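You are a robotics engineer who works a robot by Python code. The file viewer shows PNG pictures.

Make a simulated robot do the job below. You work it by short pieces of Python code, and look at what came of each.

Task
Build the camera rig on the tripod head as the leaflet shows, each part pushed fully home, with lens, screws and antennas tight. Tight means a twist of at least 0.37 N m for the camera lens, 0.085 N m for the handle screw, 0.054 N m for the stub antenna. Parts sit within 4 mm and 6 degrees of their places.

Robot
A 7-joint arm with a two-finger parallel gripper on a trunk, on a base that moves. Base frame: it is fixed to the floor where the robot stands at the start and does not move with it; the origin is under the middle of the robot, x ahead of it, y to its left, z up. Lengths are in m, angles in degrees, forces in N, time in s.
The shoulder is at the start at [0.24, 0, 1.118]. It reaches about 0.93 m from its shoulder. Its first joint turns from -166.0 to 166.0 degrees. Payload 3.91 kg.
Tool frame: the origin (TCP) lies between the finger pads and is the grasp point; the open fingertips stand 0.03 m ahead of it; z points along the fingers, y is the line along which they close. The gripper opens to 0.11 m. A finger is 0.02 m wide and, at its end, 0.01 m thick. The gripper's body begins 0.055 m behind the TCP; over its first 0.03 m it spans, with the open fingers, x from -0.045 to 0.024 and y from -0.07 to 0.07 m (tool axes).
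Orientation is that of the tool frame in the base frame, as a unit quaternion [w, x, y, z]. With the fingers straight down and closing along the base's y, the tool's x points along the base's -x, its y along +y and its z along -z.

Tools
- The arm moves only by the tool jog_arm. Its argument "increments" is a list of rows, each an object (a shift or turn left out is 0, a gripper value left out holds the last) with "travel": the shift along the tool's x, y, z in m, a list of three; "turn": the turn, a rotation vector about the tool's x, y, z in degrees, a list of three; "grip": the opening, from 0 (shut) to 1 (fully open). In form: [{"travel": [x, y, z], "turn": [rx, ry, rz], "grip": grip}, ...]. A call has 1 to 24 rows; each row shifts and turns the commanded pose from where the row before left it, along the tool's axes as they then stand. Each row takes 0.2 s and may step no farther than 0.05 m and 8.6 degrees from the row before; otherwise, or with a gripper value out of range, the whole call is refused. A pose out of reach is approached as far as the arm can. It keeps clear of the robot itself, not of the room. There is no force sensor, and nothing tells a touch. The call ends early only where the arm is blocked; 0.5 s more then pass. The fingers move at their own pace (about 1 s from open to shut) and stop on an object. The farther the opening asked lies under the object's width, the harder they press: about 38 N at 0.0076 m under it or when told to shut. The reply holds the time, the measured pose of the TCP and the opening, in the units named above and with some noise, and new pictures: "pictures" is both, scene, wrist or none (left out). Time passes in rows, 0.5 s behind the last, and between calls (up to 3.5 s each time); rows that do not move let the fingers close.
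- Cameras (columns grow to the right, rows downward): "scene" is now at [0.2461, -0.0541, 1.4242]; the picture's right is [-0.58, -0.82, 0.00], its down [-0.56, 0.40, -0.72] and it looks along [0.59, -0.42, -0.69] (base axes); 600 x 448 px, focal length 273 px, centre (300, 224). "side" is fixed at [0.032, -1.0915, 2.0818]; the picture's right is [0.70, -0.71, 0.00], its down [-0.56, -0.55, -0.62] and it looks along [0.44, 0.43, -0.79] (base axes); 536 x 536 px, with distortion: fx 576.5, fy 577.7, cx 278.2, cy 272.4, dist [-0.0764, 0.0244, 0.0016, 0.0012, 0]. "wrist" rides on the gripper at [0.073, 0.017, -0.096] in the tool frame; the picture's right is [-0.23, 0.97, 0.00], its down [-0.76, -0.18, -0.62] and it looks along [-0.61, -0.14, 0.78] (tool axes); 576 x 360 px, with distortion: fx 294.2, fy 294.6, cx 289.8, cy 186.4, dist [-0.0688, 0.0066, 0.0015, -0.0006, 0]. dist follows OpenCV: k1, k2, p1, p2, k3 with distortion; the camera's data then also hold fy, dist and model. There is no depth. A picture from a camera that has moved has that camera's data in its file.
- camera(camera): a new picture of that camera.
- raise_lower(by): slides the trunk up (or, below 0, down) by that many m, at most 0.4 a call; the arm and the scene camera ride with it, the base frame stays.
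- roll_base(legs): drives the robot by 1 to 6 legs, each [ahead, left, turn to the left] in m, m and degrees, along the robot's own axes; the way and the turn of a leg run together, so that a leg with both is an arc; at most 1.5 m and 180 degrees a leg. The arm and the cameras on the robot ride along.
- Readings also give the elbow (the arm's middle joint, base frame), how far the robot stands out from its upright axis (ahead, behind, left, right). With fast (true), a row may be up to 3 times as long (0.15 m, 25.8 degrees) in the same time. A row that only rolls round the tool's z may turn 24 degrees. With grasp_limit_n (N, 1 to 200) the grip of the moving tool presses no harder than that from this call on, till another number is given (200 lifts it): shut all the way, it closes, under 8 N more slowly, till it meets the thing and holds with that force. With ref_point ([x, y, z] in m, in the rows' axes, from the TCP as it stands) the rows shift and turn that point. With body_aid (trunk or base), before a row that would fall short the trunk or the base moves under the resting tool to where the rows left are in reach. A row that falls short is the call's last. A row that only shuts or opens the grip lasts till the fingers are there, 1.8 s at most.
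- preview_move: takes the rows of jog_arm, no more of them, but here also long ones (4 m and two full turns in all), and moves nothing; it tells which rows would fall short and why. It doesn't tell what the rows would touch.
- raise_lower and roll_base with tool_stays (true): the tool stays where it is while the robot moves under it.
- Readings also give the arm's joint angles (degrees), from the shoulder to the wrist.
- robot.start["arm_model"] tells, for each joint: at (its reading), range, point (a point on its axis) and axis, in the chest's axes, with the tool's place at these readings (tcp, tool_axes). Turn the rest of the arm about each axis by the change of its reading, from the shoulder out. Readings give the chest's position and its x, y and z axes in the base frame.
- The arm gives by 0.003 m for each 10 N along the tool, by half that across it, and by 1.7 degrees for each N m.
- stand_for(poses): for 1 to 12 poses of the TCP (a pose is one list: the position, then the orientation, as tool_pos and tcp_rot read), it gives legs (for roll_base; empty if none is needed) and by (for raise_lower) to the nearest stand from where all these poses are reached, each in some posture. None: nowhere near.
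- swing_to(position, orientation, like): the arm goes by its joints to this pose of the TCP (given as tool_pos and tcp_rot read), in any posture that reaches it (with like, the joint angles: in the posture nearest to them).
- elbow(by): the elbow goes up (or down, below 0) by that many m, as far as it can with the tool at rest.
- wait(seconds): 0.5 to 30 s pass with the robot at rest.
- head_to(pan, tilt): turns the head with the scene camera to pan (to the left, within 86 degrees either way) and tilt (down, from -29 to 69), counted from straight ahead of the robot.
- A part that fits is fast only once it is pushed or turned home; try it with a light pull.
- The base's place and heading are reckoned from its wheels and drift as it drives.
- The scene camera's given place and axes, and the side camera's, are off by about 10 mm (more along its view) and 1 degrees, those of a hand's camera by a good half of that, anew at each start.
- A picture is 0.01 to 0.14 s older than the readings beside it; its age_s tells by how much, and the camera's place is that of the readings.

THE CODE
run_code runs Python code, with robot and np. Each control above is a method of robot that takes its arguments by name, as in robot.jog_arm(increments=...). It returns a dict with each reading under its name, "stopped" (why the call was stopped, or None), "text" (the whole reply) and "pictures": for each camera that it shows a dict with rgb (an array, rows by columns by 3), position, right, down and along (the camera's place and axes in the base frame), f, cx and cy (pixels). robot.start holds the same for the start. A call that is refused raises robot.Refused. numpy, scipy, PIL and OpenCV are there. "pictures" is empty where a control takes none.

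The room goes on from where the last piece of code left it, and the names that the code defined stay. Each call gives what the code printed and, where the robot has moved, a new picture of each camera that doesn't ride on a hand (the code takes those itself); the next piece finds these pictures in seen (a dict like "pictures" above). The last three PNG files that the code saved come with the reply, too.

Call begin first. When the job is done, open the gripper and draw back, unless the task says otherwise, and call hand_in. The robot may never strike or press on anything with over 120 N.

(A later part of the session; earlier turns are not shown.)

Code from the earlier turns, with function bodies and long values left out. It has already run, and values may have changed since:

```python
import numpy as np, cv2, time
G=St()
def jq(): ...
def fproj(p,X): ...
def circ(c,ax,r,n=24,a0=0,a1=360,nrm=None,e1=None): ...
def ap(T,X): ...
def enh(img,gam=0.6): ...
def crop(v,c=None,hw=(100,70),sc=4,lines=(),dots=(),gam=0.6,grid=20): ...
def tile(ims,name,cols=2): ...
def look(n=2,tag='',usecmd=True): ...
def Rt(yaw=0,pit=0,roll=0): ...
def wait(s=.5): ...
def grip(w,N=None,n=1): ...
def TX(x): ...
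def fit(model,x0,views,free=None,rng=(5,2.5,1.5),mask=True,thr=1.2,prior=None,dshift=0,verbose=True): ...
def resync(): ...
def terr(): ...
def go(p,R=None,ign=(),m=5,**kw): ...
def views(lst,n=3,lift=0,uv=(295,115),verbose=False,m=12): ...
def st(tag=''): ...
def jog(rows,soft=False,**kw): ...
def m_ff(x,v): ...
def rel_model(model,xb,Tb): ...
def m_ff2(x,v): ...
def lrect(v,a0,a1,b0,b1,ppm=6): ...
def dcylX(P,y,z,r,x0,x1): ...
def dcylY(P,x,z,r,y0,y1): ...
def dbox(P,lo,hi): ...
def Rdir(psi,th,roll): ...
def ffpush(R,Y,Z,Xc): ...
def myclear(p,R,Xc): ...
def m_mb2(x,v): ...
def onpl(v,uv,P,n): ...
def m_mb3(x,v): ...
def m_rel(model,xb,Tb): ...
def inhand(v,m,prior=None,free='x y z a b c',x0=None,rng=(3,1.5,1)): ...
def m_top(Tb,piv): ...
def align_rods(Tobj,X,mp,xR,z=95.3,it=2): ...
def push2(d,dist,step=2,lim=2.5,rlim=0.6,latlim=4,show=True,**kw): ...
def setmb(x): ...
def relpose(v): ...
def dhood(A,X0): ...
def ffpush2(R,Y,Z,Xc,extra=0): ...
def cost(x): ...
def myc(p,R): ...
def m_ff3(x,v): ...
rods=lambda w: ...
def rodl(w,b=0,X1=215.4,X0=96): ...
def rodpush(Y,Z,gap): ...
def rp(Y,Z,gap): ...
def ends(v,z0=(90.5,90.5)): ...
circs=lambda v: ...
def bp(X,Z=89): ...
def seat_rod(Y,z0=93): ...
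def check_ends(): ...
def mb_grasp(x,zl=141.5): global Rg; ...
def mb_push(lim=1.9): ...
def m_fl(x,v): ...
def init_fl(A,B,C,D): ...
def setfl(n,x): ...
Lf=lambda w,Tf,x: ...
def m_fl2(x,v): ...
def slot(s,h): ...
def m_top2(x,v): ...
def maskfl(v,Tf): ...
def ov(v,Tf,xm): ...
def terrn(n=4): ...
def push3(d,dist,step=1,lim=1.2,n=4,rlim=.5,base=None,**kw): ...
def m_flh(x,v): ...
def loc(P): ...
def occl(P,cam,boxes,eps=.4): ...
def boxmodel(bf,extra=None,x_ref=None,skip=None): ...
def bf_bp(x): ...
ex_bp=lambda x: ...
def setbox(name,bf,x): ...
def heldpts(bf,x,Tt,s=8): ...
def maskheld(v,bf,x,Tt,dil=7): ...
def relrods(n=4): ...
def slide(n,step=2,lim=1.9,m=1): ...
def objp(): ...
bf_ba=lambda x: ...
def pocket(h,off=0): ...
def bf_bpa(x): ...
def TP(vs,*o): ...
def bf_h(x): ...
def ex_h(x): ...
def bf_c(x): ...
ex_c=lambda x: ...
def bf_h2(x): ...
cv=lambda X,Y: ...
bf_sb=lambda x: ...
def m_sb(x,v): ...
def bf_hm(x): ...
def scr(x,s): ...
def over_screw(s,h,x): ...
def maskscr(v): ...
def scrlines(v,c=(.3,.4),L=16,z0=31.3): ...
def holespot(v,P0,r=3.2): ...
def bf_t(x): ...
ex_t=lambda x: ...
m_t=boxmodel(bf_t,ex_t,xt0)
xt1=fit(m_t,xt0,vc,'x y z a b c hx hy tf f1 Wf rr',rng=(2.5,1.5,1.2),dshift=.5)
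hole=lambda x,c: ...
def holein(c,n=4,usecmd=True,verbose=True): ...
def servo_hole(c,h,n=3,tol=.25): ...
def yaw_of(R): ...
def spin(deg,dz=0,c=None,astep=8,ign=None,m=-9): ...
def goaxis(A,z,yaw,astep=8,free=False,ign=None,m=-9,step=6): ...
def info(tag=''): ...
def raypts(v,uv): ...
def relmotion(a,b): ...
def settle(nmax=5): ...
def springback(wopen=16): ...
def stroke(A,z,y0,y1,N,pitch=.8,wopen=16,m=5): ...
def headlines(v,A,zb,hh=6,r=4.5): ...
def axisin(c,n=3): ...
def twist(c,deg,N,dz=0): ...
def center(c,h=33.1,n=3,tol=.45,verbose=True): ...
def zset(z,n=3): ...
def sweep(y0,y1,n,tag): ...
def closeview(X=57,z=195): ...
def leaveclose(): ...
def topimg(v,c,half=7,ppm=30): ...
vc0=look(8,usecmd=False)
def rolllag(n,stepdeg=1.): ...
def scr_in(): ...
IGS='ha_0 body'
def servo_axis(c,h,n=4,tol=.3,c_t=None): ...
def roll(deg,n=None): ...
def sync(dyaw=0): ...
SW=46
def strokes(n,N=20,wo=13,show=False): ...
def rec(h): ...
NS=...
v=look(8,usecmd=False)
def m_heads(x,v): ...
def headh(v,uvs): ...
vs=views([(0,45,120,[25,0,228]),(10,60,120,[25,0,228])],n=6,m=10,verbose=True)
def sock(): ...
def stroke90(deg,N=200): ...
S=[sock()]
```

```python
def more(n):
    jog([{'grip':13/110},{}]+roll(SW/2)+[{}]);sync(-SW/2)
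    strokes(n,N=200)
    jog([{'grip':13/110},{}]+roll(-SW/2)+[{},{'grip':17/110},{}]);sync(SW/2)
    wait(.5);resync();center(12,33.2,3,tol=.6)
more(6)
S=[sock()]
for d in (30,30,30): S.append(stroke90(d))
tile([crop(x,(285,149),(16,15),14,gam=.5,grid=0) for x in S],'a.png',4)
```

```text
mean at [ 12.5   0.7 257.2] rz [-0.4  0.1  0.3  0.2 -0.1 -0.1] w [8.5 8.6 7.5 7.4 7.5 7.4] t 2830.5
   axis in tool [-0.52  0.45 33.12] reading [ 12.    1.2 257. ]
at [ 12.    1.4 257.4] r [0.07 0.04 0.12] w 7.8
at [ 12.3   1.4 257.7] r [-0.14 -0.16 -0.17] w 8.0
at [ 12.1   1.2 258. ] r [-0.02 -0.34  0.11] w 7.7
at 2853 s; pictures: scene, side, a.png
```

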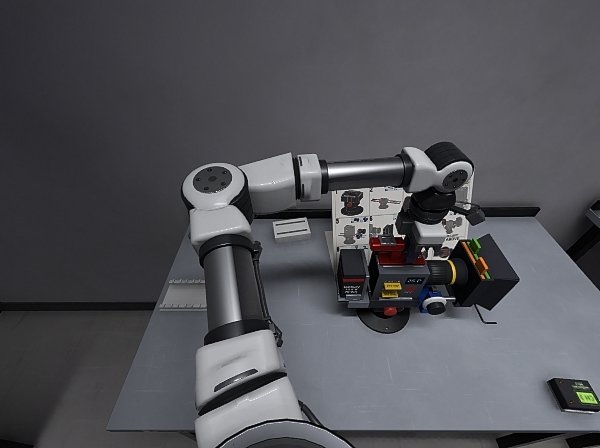

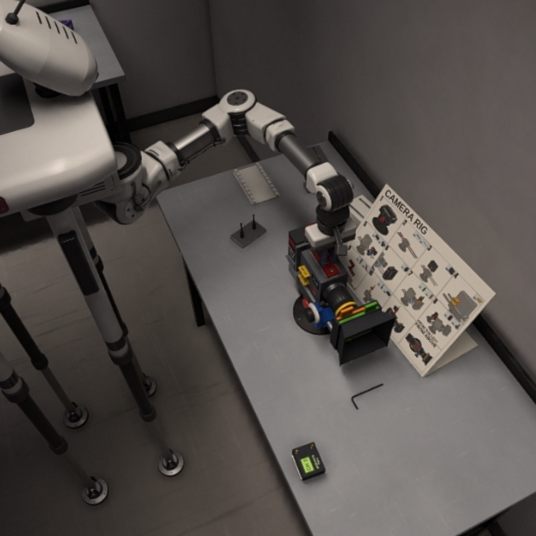

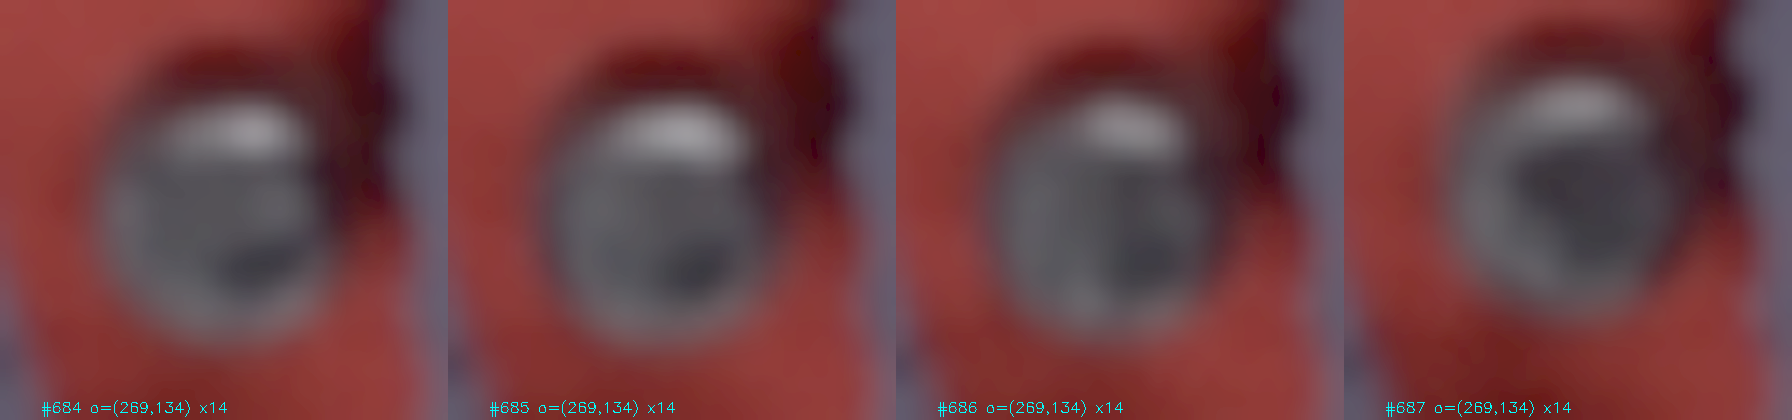

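```python
def deepstroke(deg,h=32.5):
    jog([{'grip':13/110},{}]);wait(.5);resync();t=center(12,h,3,tol=.6,verbose=False)
    jog(roll(-deg/2)+[{},{},{'grip':0},{},{}],grasp_limit_n=200);sync();e,r=terr();print('h %.1f shut at'%t[2],(G.p+e).round(1),'w %.1f'%(G.last['gripper_width']*1e3),end=' | ')
    jog(roll(deg,6)+[{}]);sync();e,r=terr();print('turned at',(G.p+e).round(1),'r',r.round(2),'w %.1f'%(G.last['gripper_width']*1e3))
    jog([{'grip':13/110},{}]+roll(-deg/2)+[{},{'grip':17/110},{}]);sync();return sock()
S=[]
for d in (30,30,30,30): S.append(deepstroke(d))
tile([crop(x,(285,149),(16,15),14,gam=.5,grid=0) for x in S],'a.png',4)
```

```text
h 33.1 shut at [ 12.3   0.3 256.7] w 8.8 | turned at [ 13.6   0.2 257.2] r [-0.1   0.18  0.41] w 8.3
h 33.0 shut at [ 12.6   1.7 256.4] w 8.5 | turned at [ 12.    1.3 256.5] r [-0.05 -0.08  0.19] w 8.4
h 32.7 shut at [ 12.2   0.9 256.8] w 8.5 | turned at [ 13.2   0.8 257.3] r [-0.    0.17  0.07] w 7.4
h 32.9 shut at [ 13.1   0.7 256.1] w 8.8 | turned at [ 13.1   1.2 256.4] r [0.05 0.21 0.03] w 8.2
at 2885 s; pictures: scene, side, a.png
```

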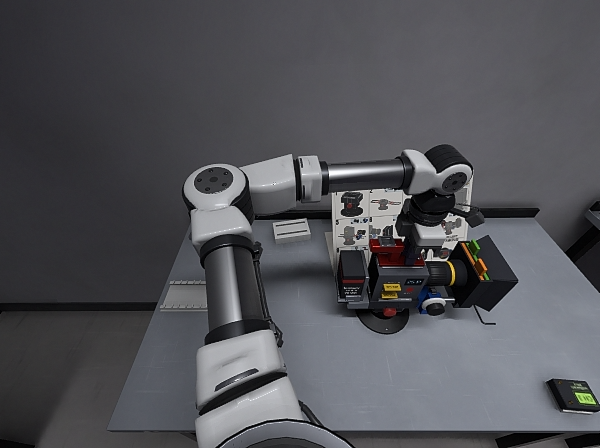

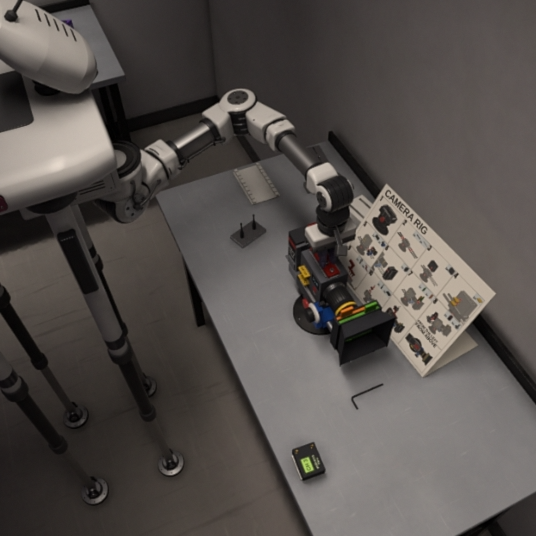

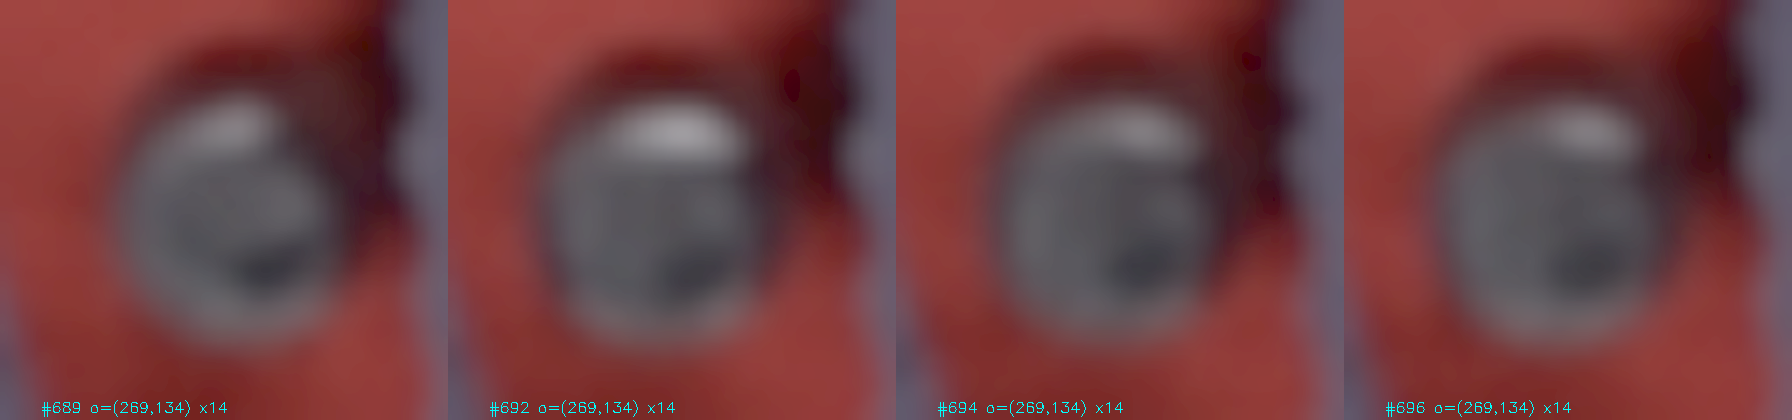

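```python
go(G.p+[1,0,48],step=8,m=0,ign=IGS,free=False);wait(1);resync();go([30,0,315],Rt(80));go([45,20,320],Rt(40));G.yaw=40;go([57,66,305],Rt(0));G.yaw=0
def close2():
    go([57,66,235],step=15);go([55,57,215],step=6,m=5);wait(1);return look(10,usecmd=False)
vc1=close2()
tile([enh(topimg(vc1,[38,0,229.5],7,30),.6),enh(topimg(vc1,[12,0,229.5],7,30),.6),crop(vc1,(330,50),(100,50),4)],'a.png',3)
```

```text
at 2895 s; pictures: scene, side
```

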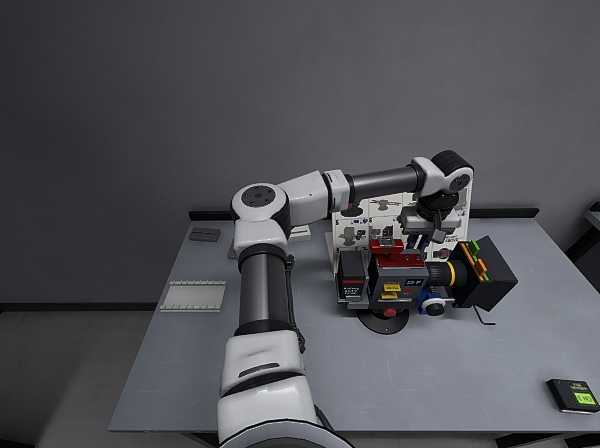

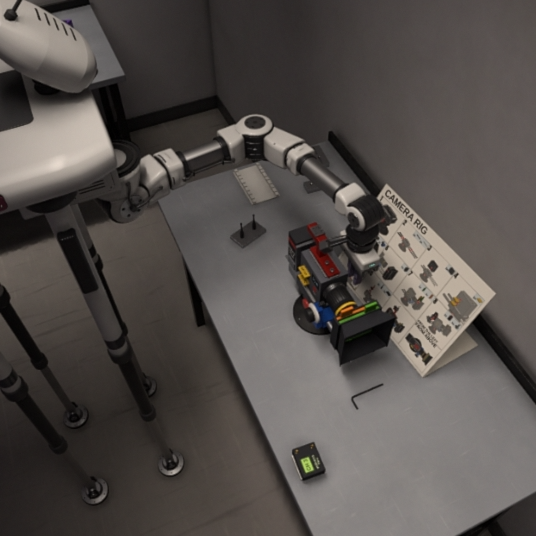

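```python
tile([enh(topimg(vc1,[38,0,229.5],7,40),.7),enh(topimg(vc1,[12,0,229.5],7,40),.7),crop(vc1,(330,50),(100,50),3)],'a.png',3)
```

```text
at 2895 s; pictures: a.png
```

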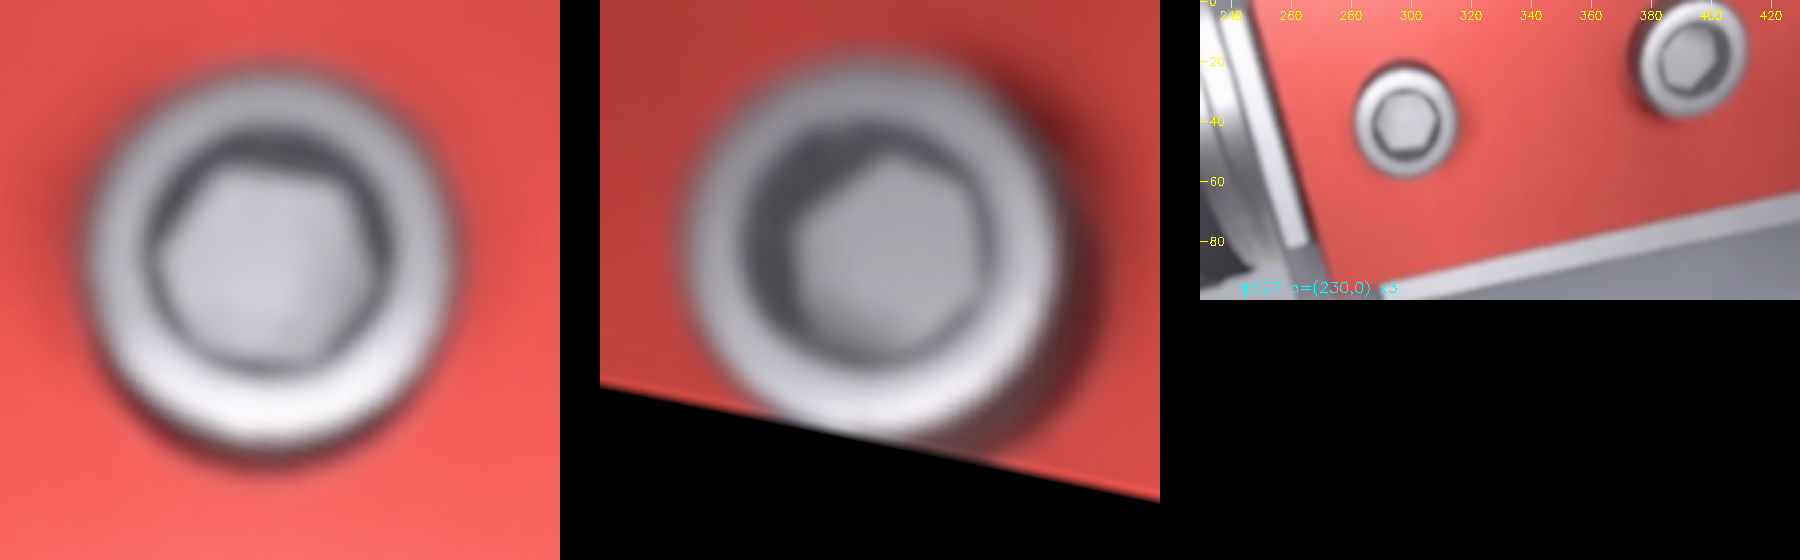

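```python
leaveclose();go([45,20,320],Rt(40));go([25,0,320],Rt(80));go([14,0,305],Rt(90));G.yaw=90
go([12.5,0.3,270],step=8,m=3,ign=IGS);wait(1);resync();center(12,45,2,verbose=False);go(G.p-[0,0,10],step=3,m=3,ign=IGS,free=False);center(12,32.7,4)
def gauge(n=8,stp=.25):
    a=look(5,usecmd=False);out=[]
    for i in range(n):
        jog([{'turn':[0,0,stp]},{}]);b=look(3,usecmd=False);x,sd,k=relmotion(a,b);out.append(-x[5])
    sync(-n*stp);out=np.array(out);cmdd=stp*np.arange(1,n+1);print('cmd',cmdd,'\n true',out.round(2),'\n lag',(cmdd-out).round(2));return cmdd-out
print('open');g0=gauge()
grip(0,N=200,n=4);info('shut');g1=gauge();springback(14)
```

```text
axis in tool [-0.31  0.71 35.68] reading [ 12.5   1.4 259.3]
   axis in tool [-0.28  0.68 33.55] reading [ 12.2   0.6 258. ]
   axis in tool [-0.26  0.69 32.42] reading [ 12.6   0.9 256.4]
open
cmd [0.25 0.5  0.75 1.   1.25 1.5  1.75 2.  ] 
 true [-0.    0.48  0.49  1.02  0.94  1.46  1.46  1.96] 
 lag [ 0.25  0.02  0.26 -0.02  0.31  0.04  0.29  0.04]
shut yaw 88 at [ 12.    1.4 256. ] e [0.5 1.4 0.1] r [ 0.03 -0.03  0.03] w 8.8 q7 8.2
cmd [0.25 0.5  0.75 1.   1.25 1.5  1.75 2.  ] 
 true [-0.01  0.44  0.52  1.    1.12  1.12  1.67  1.67] 
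 lag [ 0.26  0.06  0.23 -0.    0.13  0.38  0.08  0.33]
   spring-back: d [-0.02 -0.   -0.04] rot [ 0.006 -0.004  0.007] +-0.008 dq [0. 0. 0. 0. 0. 0. 0.] => torque -0.004 Nm
at 2922 s; pictures: scene, side
```

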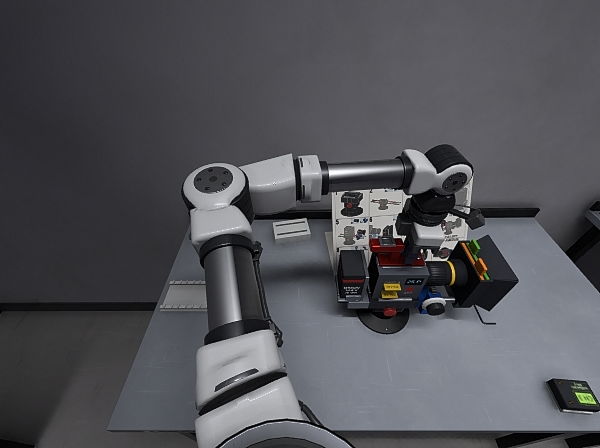

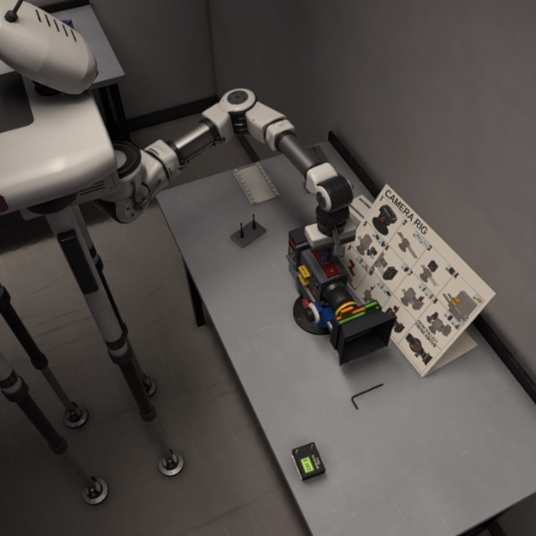

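```python
jog(roll(-17)+[{}]);sync(17);wait();s_open0=look(16,usecmd=False)
grip(0,N=200,n=4);info('shut');S=[look(20,usecmd=False)]
for k in range(3):
    jog(roll(10,1));sync(-10);a=look(3,usecmd=False);wait(1);b=look(20,usecmd=False);x,sd,n=relmotion(a,b);info('creep %s'%x[3:].round(3));S.append(b)
springback(14);s_open1=look(16,usecmd=False)
tile([crop(x,(285,149),(16,15),14,gam=.4,grid=0) for x in S+[s_open0,s_open1]],'a.png',4)
```

```text
shut yaw 103 at [ 11.6   1.1 255.6] e [ 0.   1.1 -0.3] r [-0.09  0.06  0.17] w 9.0 q7 -6.8
creep [-0.066 -0.004 -0.29 ] yaw 93 at [ 12.2   1.8 255.7] e [ 0.6  1.8 -0.1] r [-0.06  0.12  0.06] w 8.8 q7 3.1
creep [-0.004 -0.009 -0.121] yaw 83 at [ 12.1   1.8 255.8] e [ 0.5  1.8 -0.1] r [-0.05  0.12  0.27] w 8.8 q7 13.0
creep [-0.031 -0.019 -0.315] yaw 73 at [ 12.4   1.1 255.4] e [ 0.8  1.1 -0.5] r [0.01 0.15 0.06] w 8.1 q7 23.0
   spring-back: d [-0.    0.    0.02] rot [ 0.013 -0.002  0.014] +-0.006 dq [0.  0.  0.  0.1 0.  0.  0. ] => torque -0.008 Nm
at 2933 s; pictures: scene, side, a.png
```

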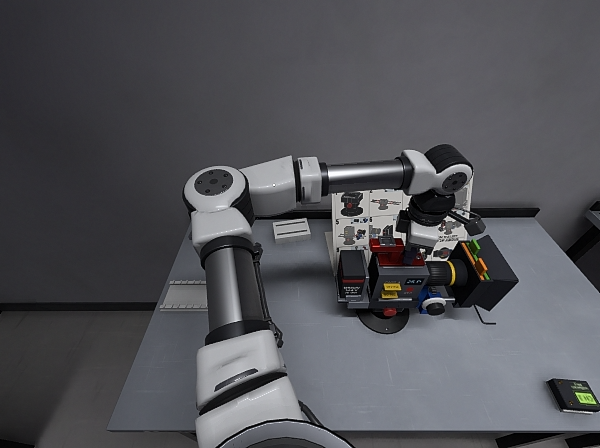

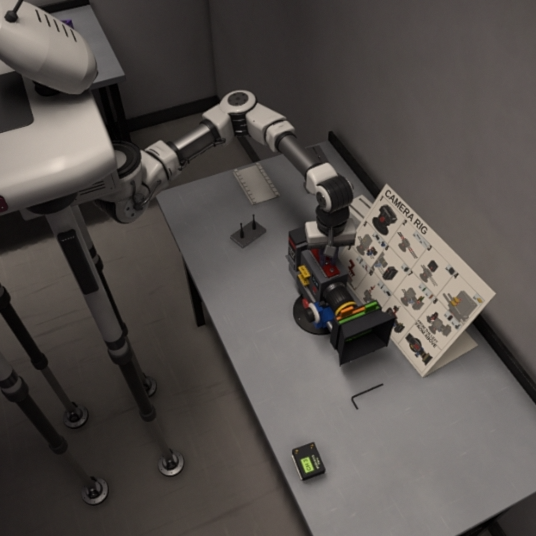

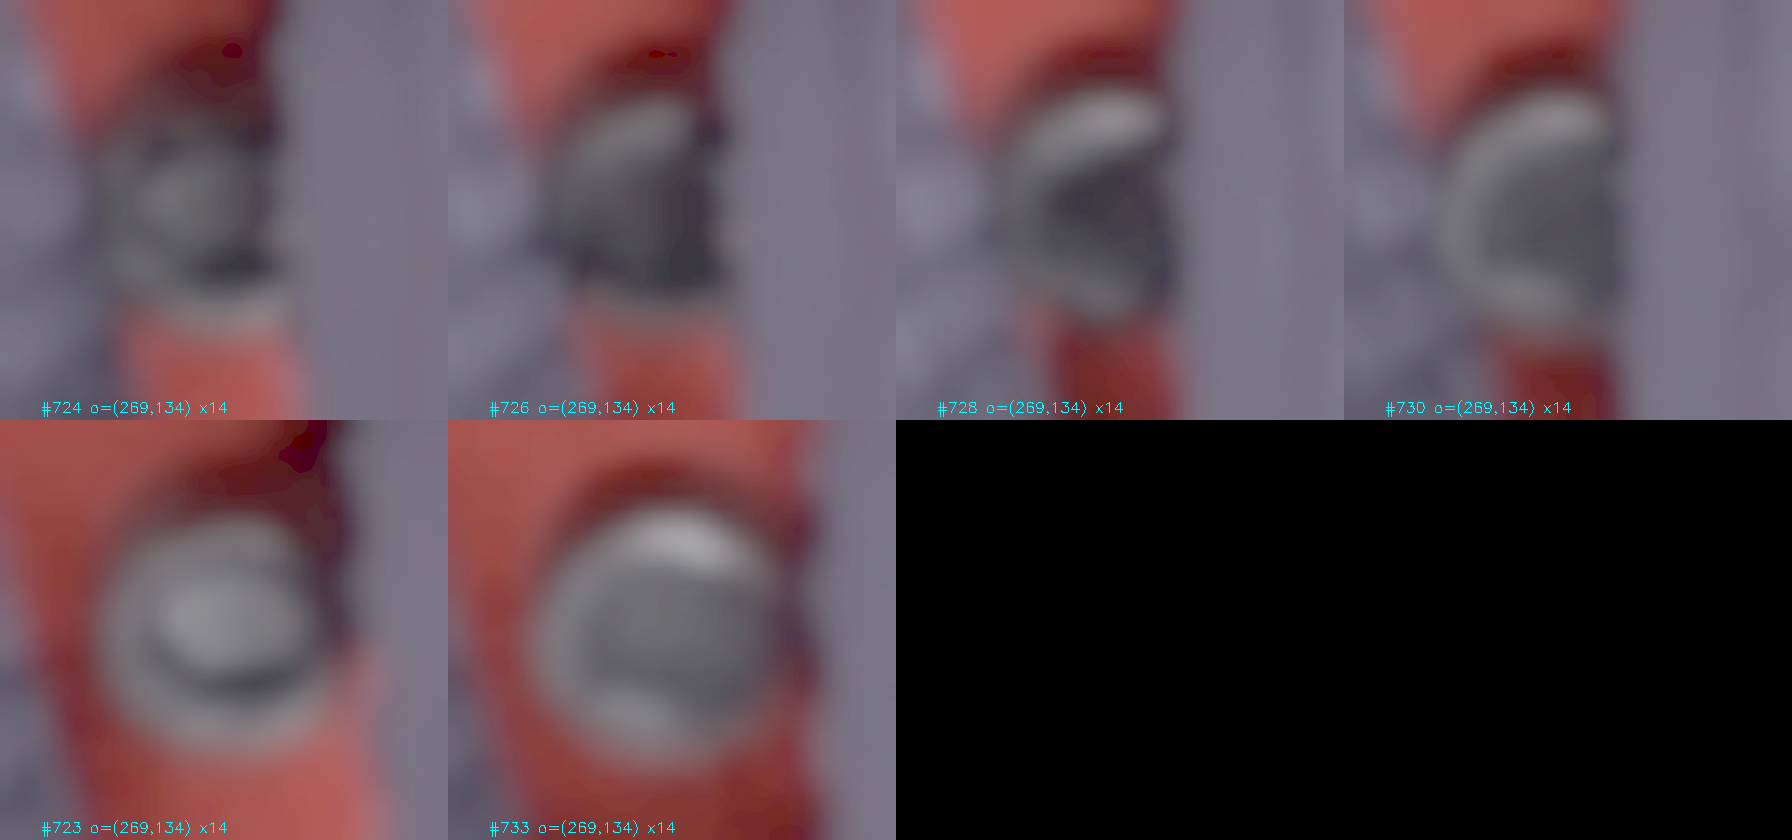

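```python
def afterrun(n=7,stp=5):
    out=[]
    for i in range(n):
        jog(roll(stp,1));q0=jq()[6];q=[]
        for k in range(2): wait(.5);q.append(jq()[6]-q0)
        out.append(q)
    sync(-n*stp);out=np.array(out);print(out.T.round(2),out.mean(0).round(3));return out
jog(roll(-36)+[{}]);sync(36);print('open',G.yaw);ao=afterrun()
jog(roll(-35)+[{}]);sync(35);grip(0,N=200,n=4);info('shut');as_=afterrun();info('end');grip(14,n=2)
```

```text
open 109.0
[[ 0.   0.   0.   0.   0.1  0.   0. ]
 [ 0.  -0.1  0.  -0.1  0.1 -0.1 -0.1]] [ 0.014 -0.043]
shut yaw 109 at [ 11.2   0.9 256.7] e [-0.4  0.8  0.8] r [-0.15  0.16  0.35] w 8.4 q7 -12.9
[[0.1 0.1 0.1 0.1 0.2 0.2 0.1]
 [0.1 0.1 0.1 0.2 0.2 0.2 0. ]] [0.129 0.129]
end yaw 74 at [ 12.    0.7 257.3] e [0.4 0.7 1.4] r [-0.09 -0.18 -0.02] w 7.5 q7 22.2
at 2959 s; pictures: scene, side
```

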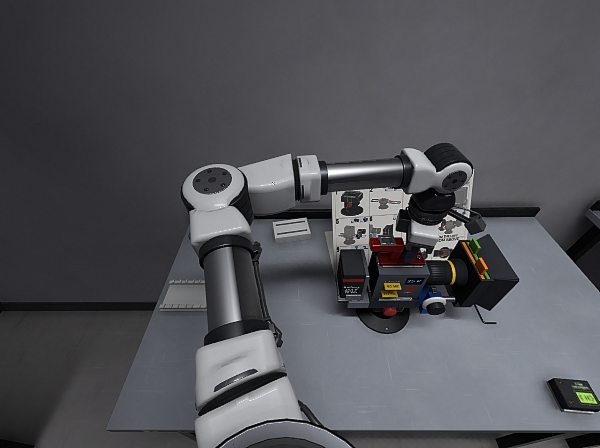

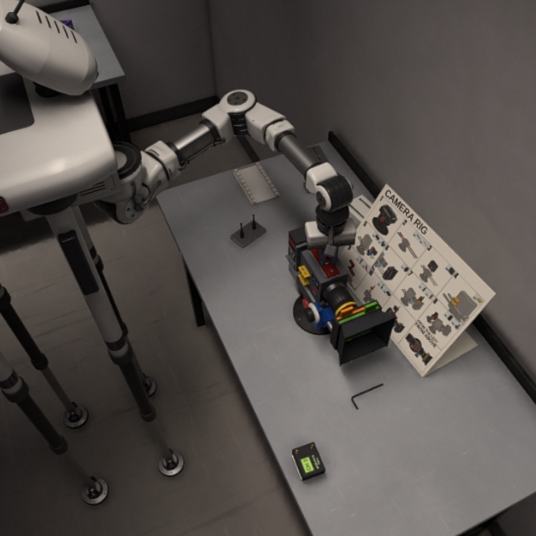

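```python
jog(roll(-16)+[{}]);sync(16);print(G.yaw)
deepstroke(44,32.4);deepstroke(44,32.4)
go(G.p+[1,0,48],step=8,m=0,ign=IGS,free=False);wait(1);resync();go([30,0,315],Rt(80));go([45,20,320],Rt(40));G.yaw=40;go([57,66,305],Rt(0));G.yaw=0
vc2=close2()
tile([enh(topimg(x,[c,0,229.5],7,32),.7) for c in (38,12) for x in (vc1,vc2)],'a.png',4)
```

```text
90.0
h 32.8 shut at [ 12.    0.5 256.6] w 8.9 | turned at [ 11.9   0.8 256.2] r [0.35 0.07 0.12] w 8.1
h 33.1 shut at [ 12.5   1.2 256.5] w 8.7 | turned at [ 13.   -0.  256.5] r [ 0.08 -0.26  0.12] w 8.1
at 2987 s; pictures: scene, side, a.png
```

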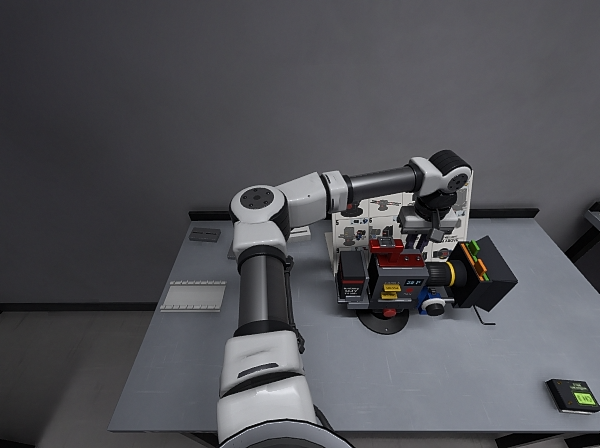

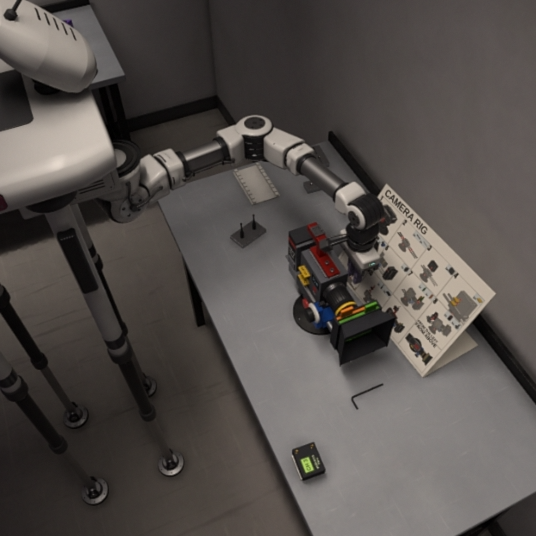

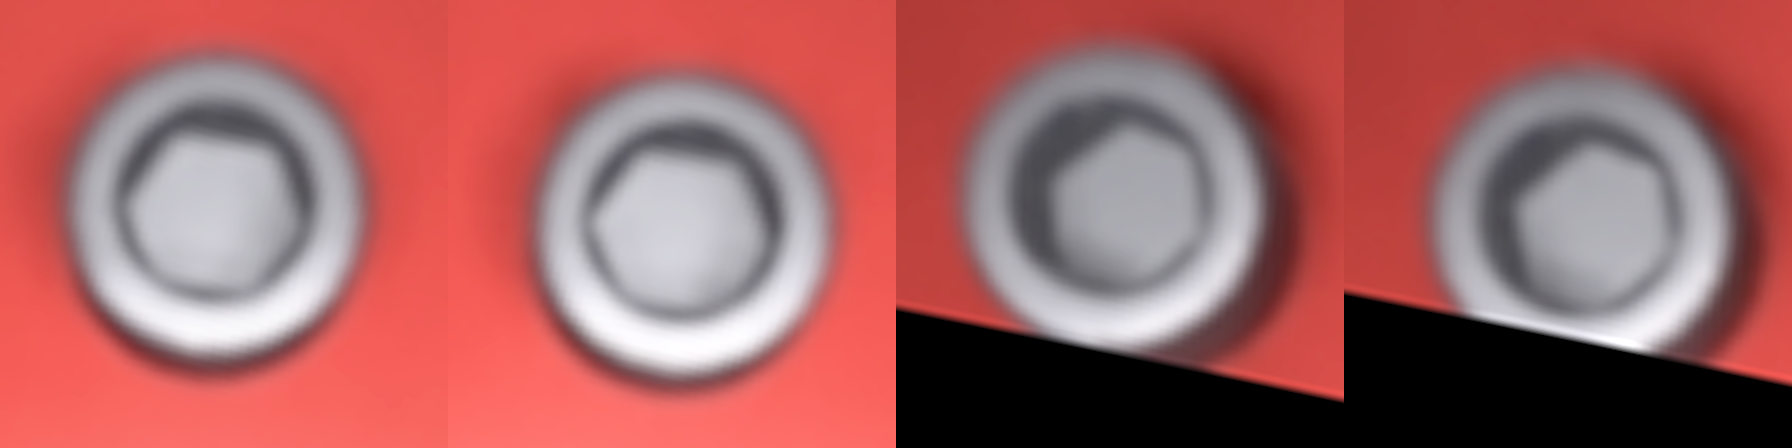

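```python
from scipy.ndimage import gaussian_filter as gf
def hexang(v,c):
    im=topimg(v,[c,0,229.5],7,20).astype(float);g=im.mean(2);red=(im[...,0]-im[...,2])
    m=((red<25)&(g>20)).astype(np.uint8);n,lab,stt,cen=cv2.connectedComponentsWithStats(m);k=lab[140,140]
    yy,xx=np.mgrid[:280,:280];ring=(lab==k)
    # centre of the socket = centre of the dark ring
    best=None
    for cx in range(120,161,1):
        for cy in range(120,161,1):
            th=np.linspace(0,2*np.pi,36,endpoint=False);s=(g[(cy+70*np.sin(th)).astype(int),(cx+70*np.cos(th)).astype(int)]-g[(cy+56*np.sin(th)).astype(int),(cx+56*np.cos(th)).astype(int)]).mean()
            if best is None or s>best[0]: best=(s,cx,cy)
    _,cx,cy=best;gx=gf(g,3,order=(0,1));gy=-gf(g,3,order=(1,0));r=np.hypot(xx-cx,yy-cy);inw=-(gx*(xx-cx)-gy*(yy-cy))
    w=(r<54)&(inw>0);z=((gx+1j*gy)**6/(gx**2+gy**2+1e-9)**2)[w].sum();return round(np.degrees(np.angle(z))/6%60,1)
print([[hexang(x,c) for x in (vc1,vc2)] for c in (38,12)],hexang(vc0,38))
def to_inner():
    leaveclose();go([45,20,320],Rt(40));go([25,0,320],Rt(80));go([14,0,305],Rt(90));G.yaw=90
    go([12.5,0.3,270],step=8,m=3,ign=IGS);wait(1);resync();center(12,45,2,verbose=False);go(G.p-[0,0,10],step=3,m=3,ign=IGS,free=False);center(12,32.7,3,verbose=False)
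def to_close():
    go(G.p+[1,0,48],step=8,m=0,ign=IGS,free=False);wait(1);resync();go([30,0,315],Rt(min(G.yaw,80)));go([45,20,320],Rt(min(G.yaw,40)));go([57,66,305],Rt(0));G.yaw=0
    go([57,66,235],step=15);go([54,55,218],step=6,m=3);wait(1);return look(10,usecmd=False)
VC=[vc2]
for k in range(3):
    to_inner();deepstroke(25,32.4);VC.append(to_close());print([hexang(VC[-1],c) for c in (38,12)])
tile([enh(topimg(x,[12,0,229.5],7,32),.7) for x in VC],'a.png',4)
```

```text
[[np.float64(22.0), np.float64(21.5)], [np.float64(8.3), np.float64(10.9)]] 25.3
h 33.0 shut at [ 12.9   0.7 256.2] w 8.8 | turned at [ 11.8   1.1 256. ] r [-0.52 -0.17  0.17] w 8.5
[np.float64(22.0), np.float64(12.2)]
h 32.3 shut at [ 12.2   0.2 255.6] w 8.8 | turned at [ 12.6   0.1 255.6] r [-0.01 -0.05 -0.27] w 8.4
[np.float64(21.9), np.float64(12.5)]
h 32.4 shut at [ 12.6   1.5 256.6] w 8.7 | turned at [ 12.5   1.2 256.2] r [-0.44  0.05 -0.12] w 8.2
[np.float64(21.8), np.float64(11.9)]
at 3083 s; pictures: scene, side, a.png
```

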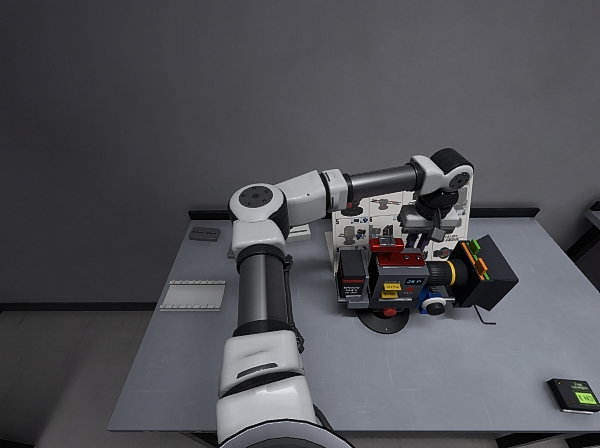

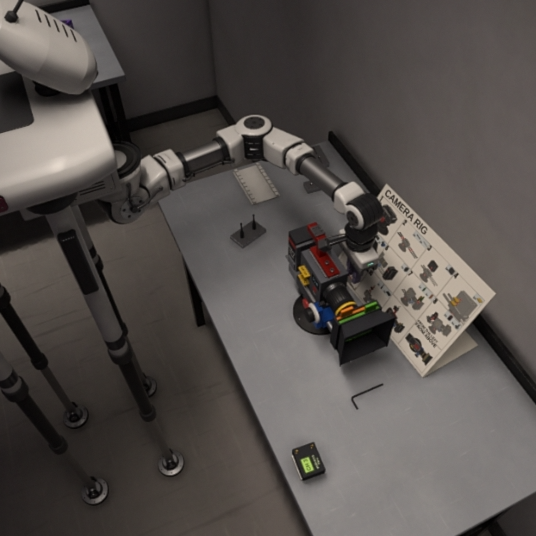

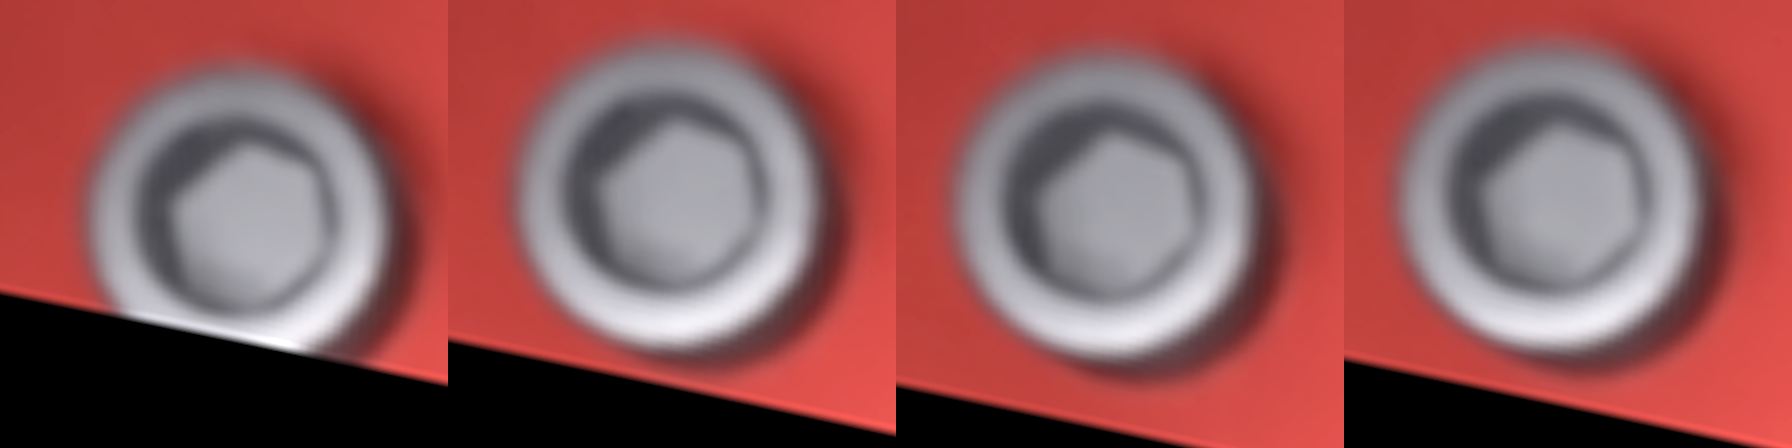

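```python
def to_outer():
    leaveclose();goaxis(np.array([38,0.]),305,10,free=True,m=5,ign=());goaxis(np.array([38,0.]),268,10,step=8);wait(1);resync();center(38,44,2,verbose=False);go(G.p-[0,0,9.5],step=3,m=3,ign=IGS,free=False);t=center(38,32.3,4,verbose=False);print('h',t.round(1))
VO=[VC[-1]]
for k in range(2):
    to_outer();grip(0,N=200,n=4);info('shut');afterrun(3,9);info('end');grip(16,n=2);VO.append(to_close());print([hexang(VO[-1],c) for c in (38,12)])
tile([enh(topimg(x,[38,0,229.5],7,32),.7) for x in VO],'a.png',4)
```

```text
h [ 0.3  0.4 32.3]
shut yaw 10 at [ 38.2   0.4 255.3] e [-0.2  0.7 -0.4] r [ 0.12 -0.04  0.02] w 8.7 q7 84.2
[[0.2 0.1 0.1]
 [0.2 0.1 0.1]] [0.133 0.133]
end yaw -17 at [ 37.4   0.4 255.2] e [-0.9  0.8 -0.5] r [ 0.06 -0.16  0.09] w 8.9 q7 111.2
[np.float64(19.8), np.float64(11.8)]
h [-0.6  0.6 32.4]
shut yaw 10 at [ 37.8   0.2 256.1] e [-0.2 -0.1  0.3] r [-0.03 -0.16  0.03] w 8.6 q7 84.0
[[0.3 0.1 0.1]
 [0.3 0.1 0.1]] [0.167 0.167]
end yaw -17 at [ 38.    1.2 256. ] e [-0.   0.9  0.3] r [-0.25 -0.22 -0.05] w 8.7 q7 111.3
[np.float64(18.2), np.float64(11.4)]
at 3137 s; pictures: scene, side, a.png
```

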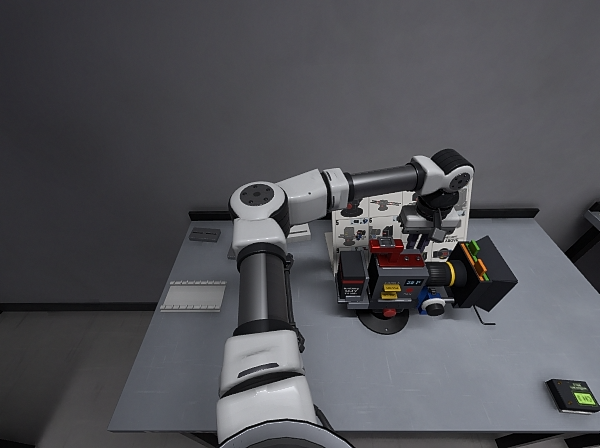

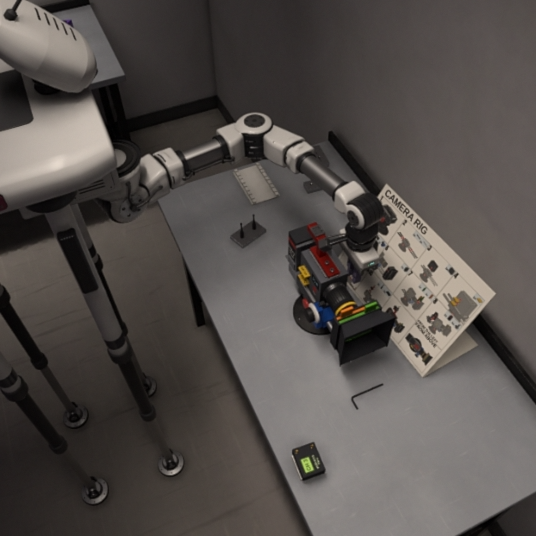

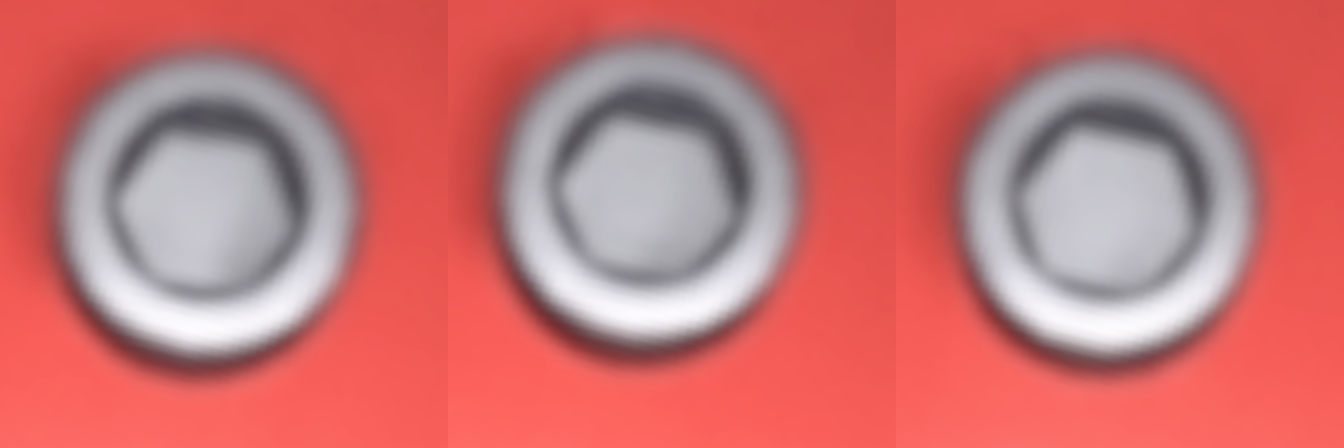

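```python
to_outer()
for k in range(5):
    jog(roll(-50)+[{},{},{'grip':0},{},{}]+roll(100,8)+[{}],grasp_limit_n=200);sync(-50);info('turned')
    jog([{'grip':16/110},{}]+roll(-50)+[{}]);sync(50);wait();resync();center(38,32.3,3,tol=.6,verbose=False)
VO=[to_close()];print([hexang(VO[-1],c) for c in (38,12)])
to_outer();grip(0,N=200,n=4);info('shut');afterrun(3,9);info('end');grip(16,n=2);VO.append(to_close());print([hexang(VO[-1],c) for c in (38,12)])
tile([enh(topimg(x,[38,0,229.5],7,32),.7) for x in VO],'a.png',4)
```

```text
h [ 0.6  0.7 32.3]
turned yaw -40 at [ 39.    1.2 255.5] e [1.6 0.2 0.5] r [-0.34 -0.1  -0.28] w 8.4 q7 134.9
turned yaw -40 at [ 38.6   0.5 255.2] e [ 0.1  0.3 -0.2] r [ 0.21  0.05 -0.07] w 7.9 q7 134.5
turned yaw -40 at [ 39.    0.5 255.3] e [ 0.5  0.3 -0.3] r [-0.05  0.02  0.07] w 8.1 q7 134.8
turned yaw -40 at [ 37.4  -0.1 255.8] e [-0.8 -0.9  0.9] r [-0.46 -0.14  0.34] w 8.5 q7 134.6
turned yaw -40 at [ 38.4   0.2 254.3] e [-0.5 -1.  -1.3] r [ 0.35 -0.05 -0.02] w 8.8 q7 134.9
[np.float64(6.5), np.float64(11.9)]
h [ 0.2  1.1 32.2]
shut yaw 10 at [ 38.8   1.2 254.9] e [-0.4  0.5  0. ] r [-0.06  0.07  0.03] w 8.4 q7 84.9
[[0.2 0.2 0.5]
 [0.2 0.2 0.5]] [0.3 0.3]
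end yaw -17 at [ 37.8  -0.1 255.7] e [-1.4 -0.9  0.8] r [-0.04  0.03  0.06] w 9.0 q7 111.8
[np.float64(4.4), np.float64(12.1)]
at 3226 s; pictures: scene, side, a.png
```

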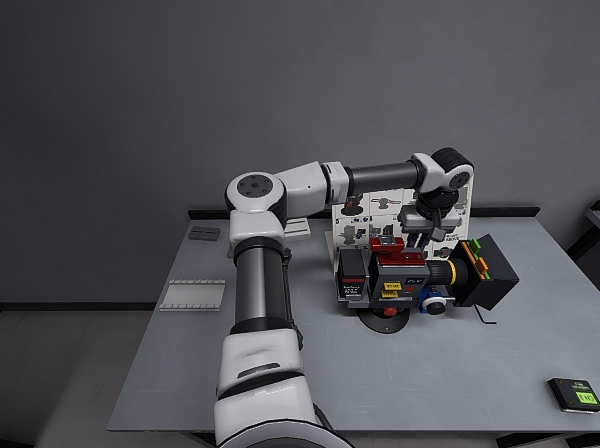

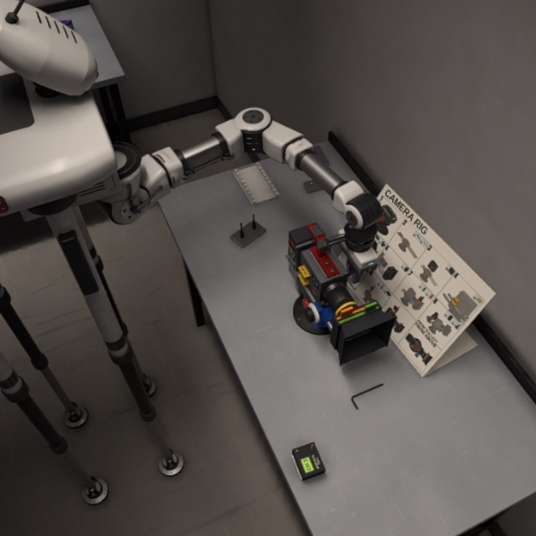

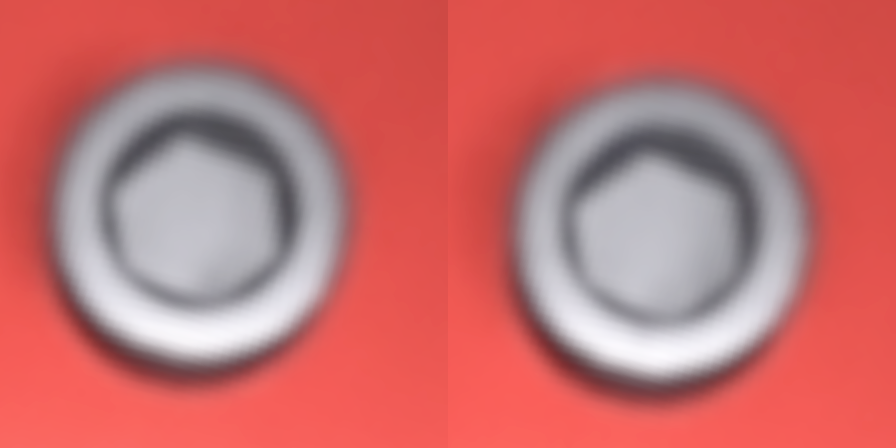

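```python
leaveclose();go([30,20,380],Rt(0));grip(60)
SH=np.array([-44.3,0,287.])
vsh=views([(0,0,150,SH),(0,35,150,SH),(90,20,150,SH),(45,30,150,SH),(-40,20,150,SH)],n=6,m=12,verbose=True,uv=(295,90))
tile([crop(x,SH,(60,50),5) for x in vsh],'a.png',3)
```

```text
d=158 t 3231.5 p [-34.7  21.  334.8] err [-1.1  0.8 -0.6] [-0.   0.1  0. ] w 59.6 q [-30. 100.  79. 105.  77.  98. 102.] elb [-375.  -90.  483.] (184, 'fore', 'ha_3')
d=150 t 3233.5 p [-33.   -5.4 333.5] err [-0.  -0.5 -0.1] [ 0.1 -0.1 -0. ] w 59.6 q [-34. 108.  82. 131. 106.  89.  81.] elb [-394. -113.  526.] (180, 'fore', 'ha_3')
d=150 t 3237.6 p [-52.6  10.6 334.7] err [-0.7 -0.7  1.2] [-0.   0.2 -0. ] w 59.6 q [-23. 109.  88. 102.  74. 107.  11.] elb [-330.  -87.  531.] (179, 'fore', 'ha_3')
d=150 t 3240.1 p [-37.4   7.1 333.6] err [-1.4 -0.5 -0.2] [ 0.  -0.2 -0. ] w 59.6 q [-22. 112.  89. 114.  90. 104.  45.] elb [-324.  -91.  548.] (175, 'fore', 'ha_3')
d=150 t 3244.1 p [-30.1  -2.3 333.3] err [ 0.6 -0.6 -0. ] [ 0.1  0.1 -0. ] w 59.6 q [-40. 100.  76. 123.  89.  82. 134.] elb [-428. -120.  481.] (183, 'fore', 'ha_3')
at 3244 s; pictures: scene, side, a.png
```

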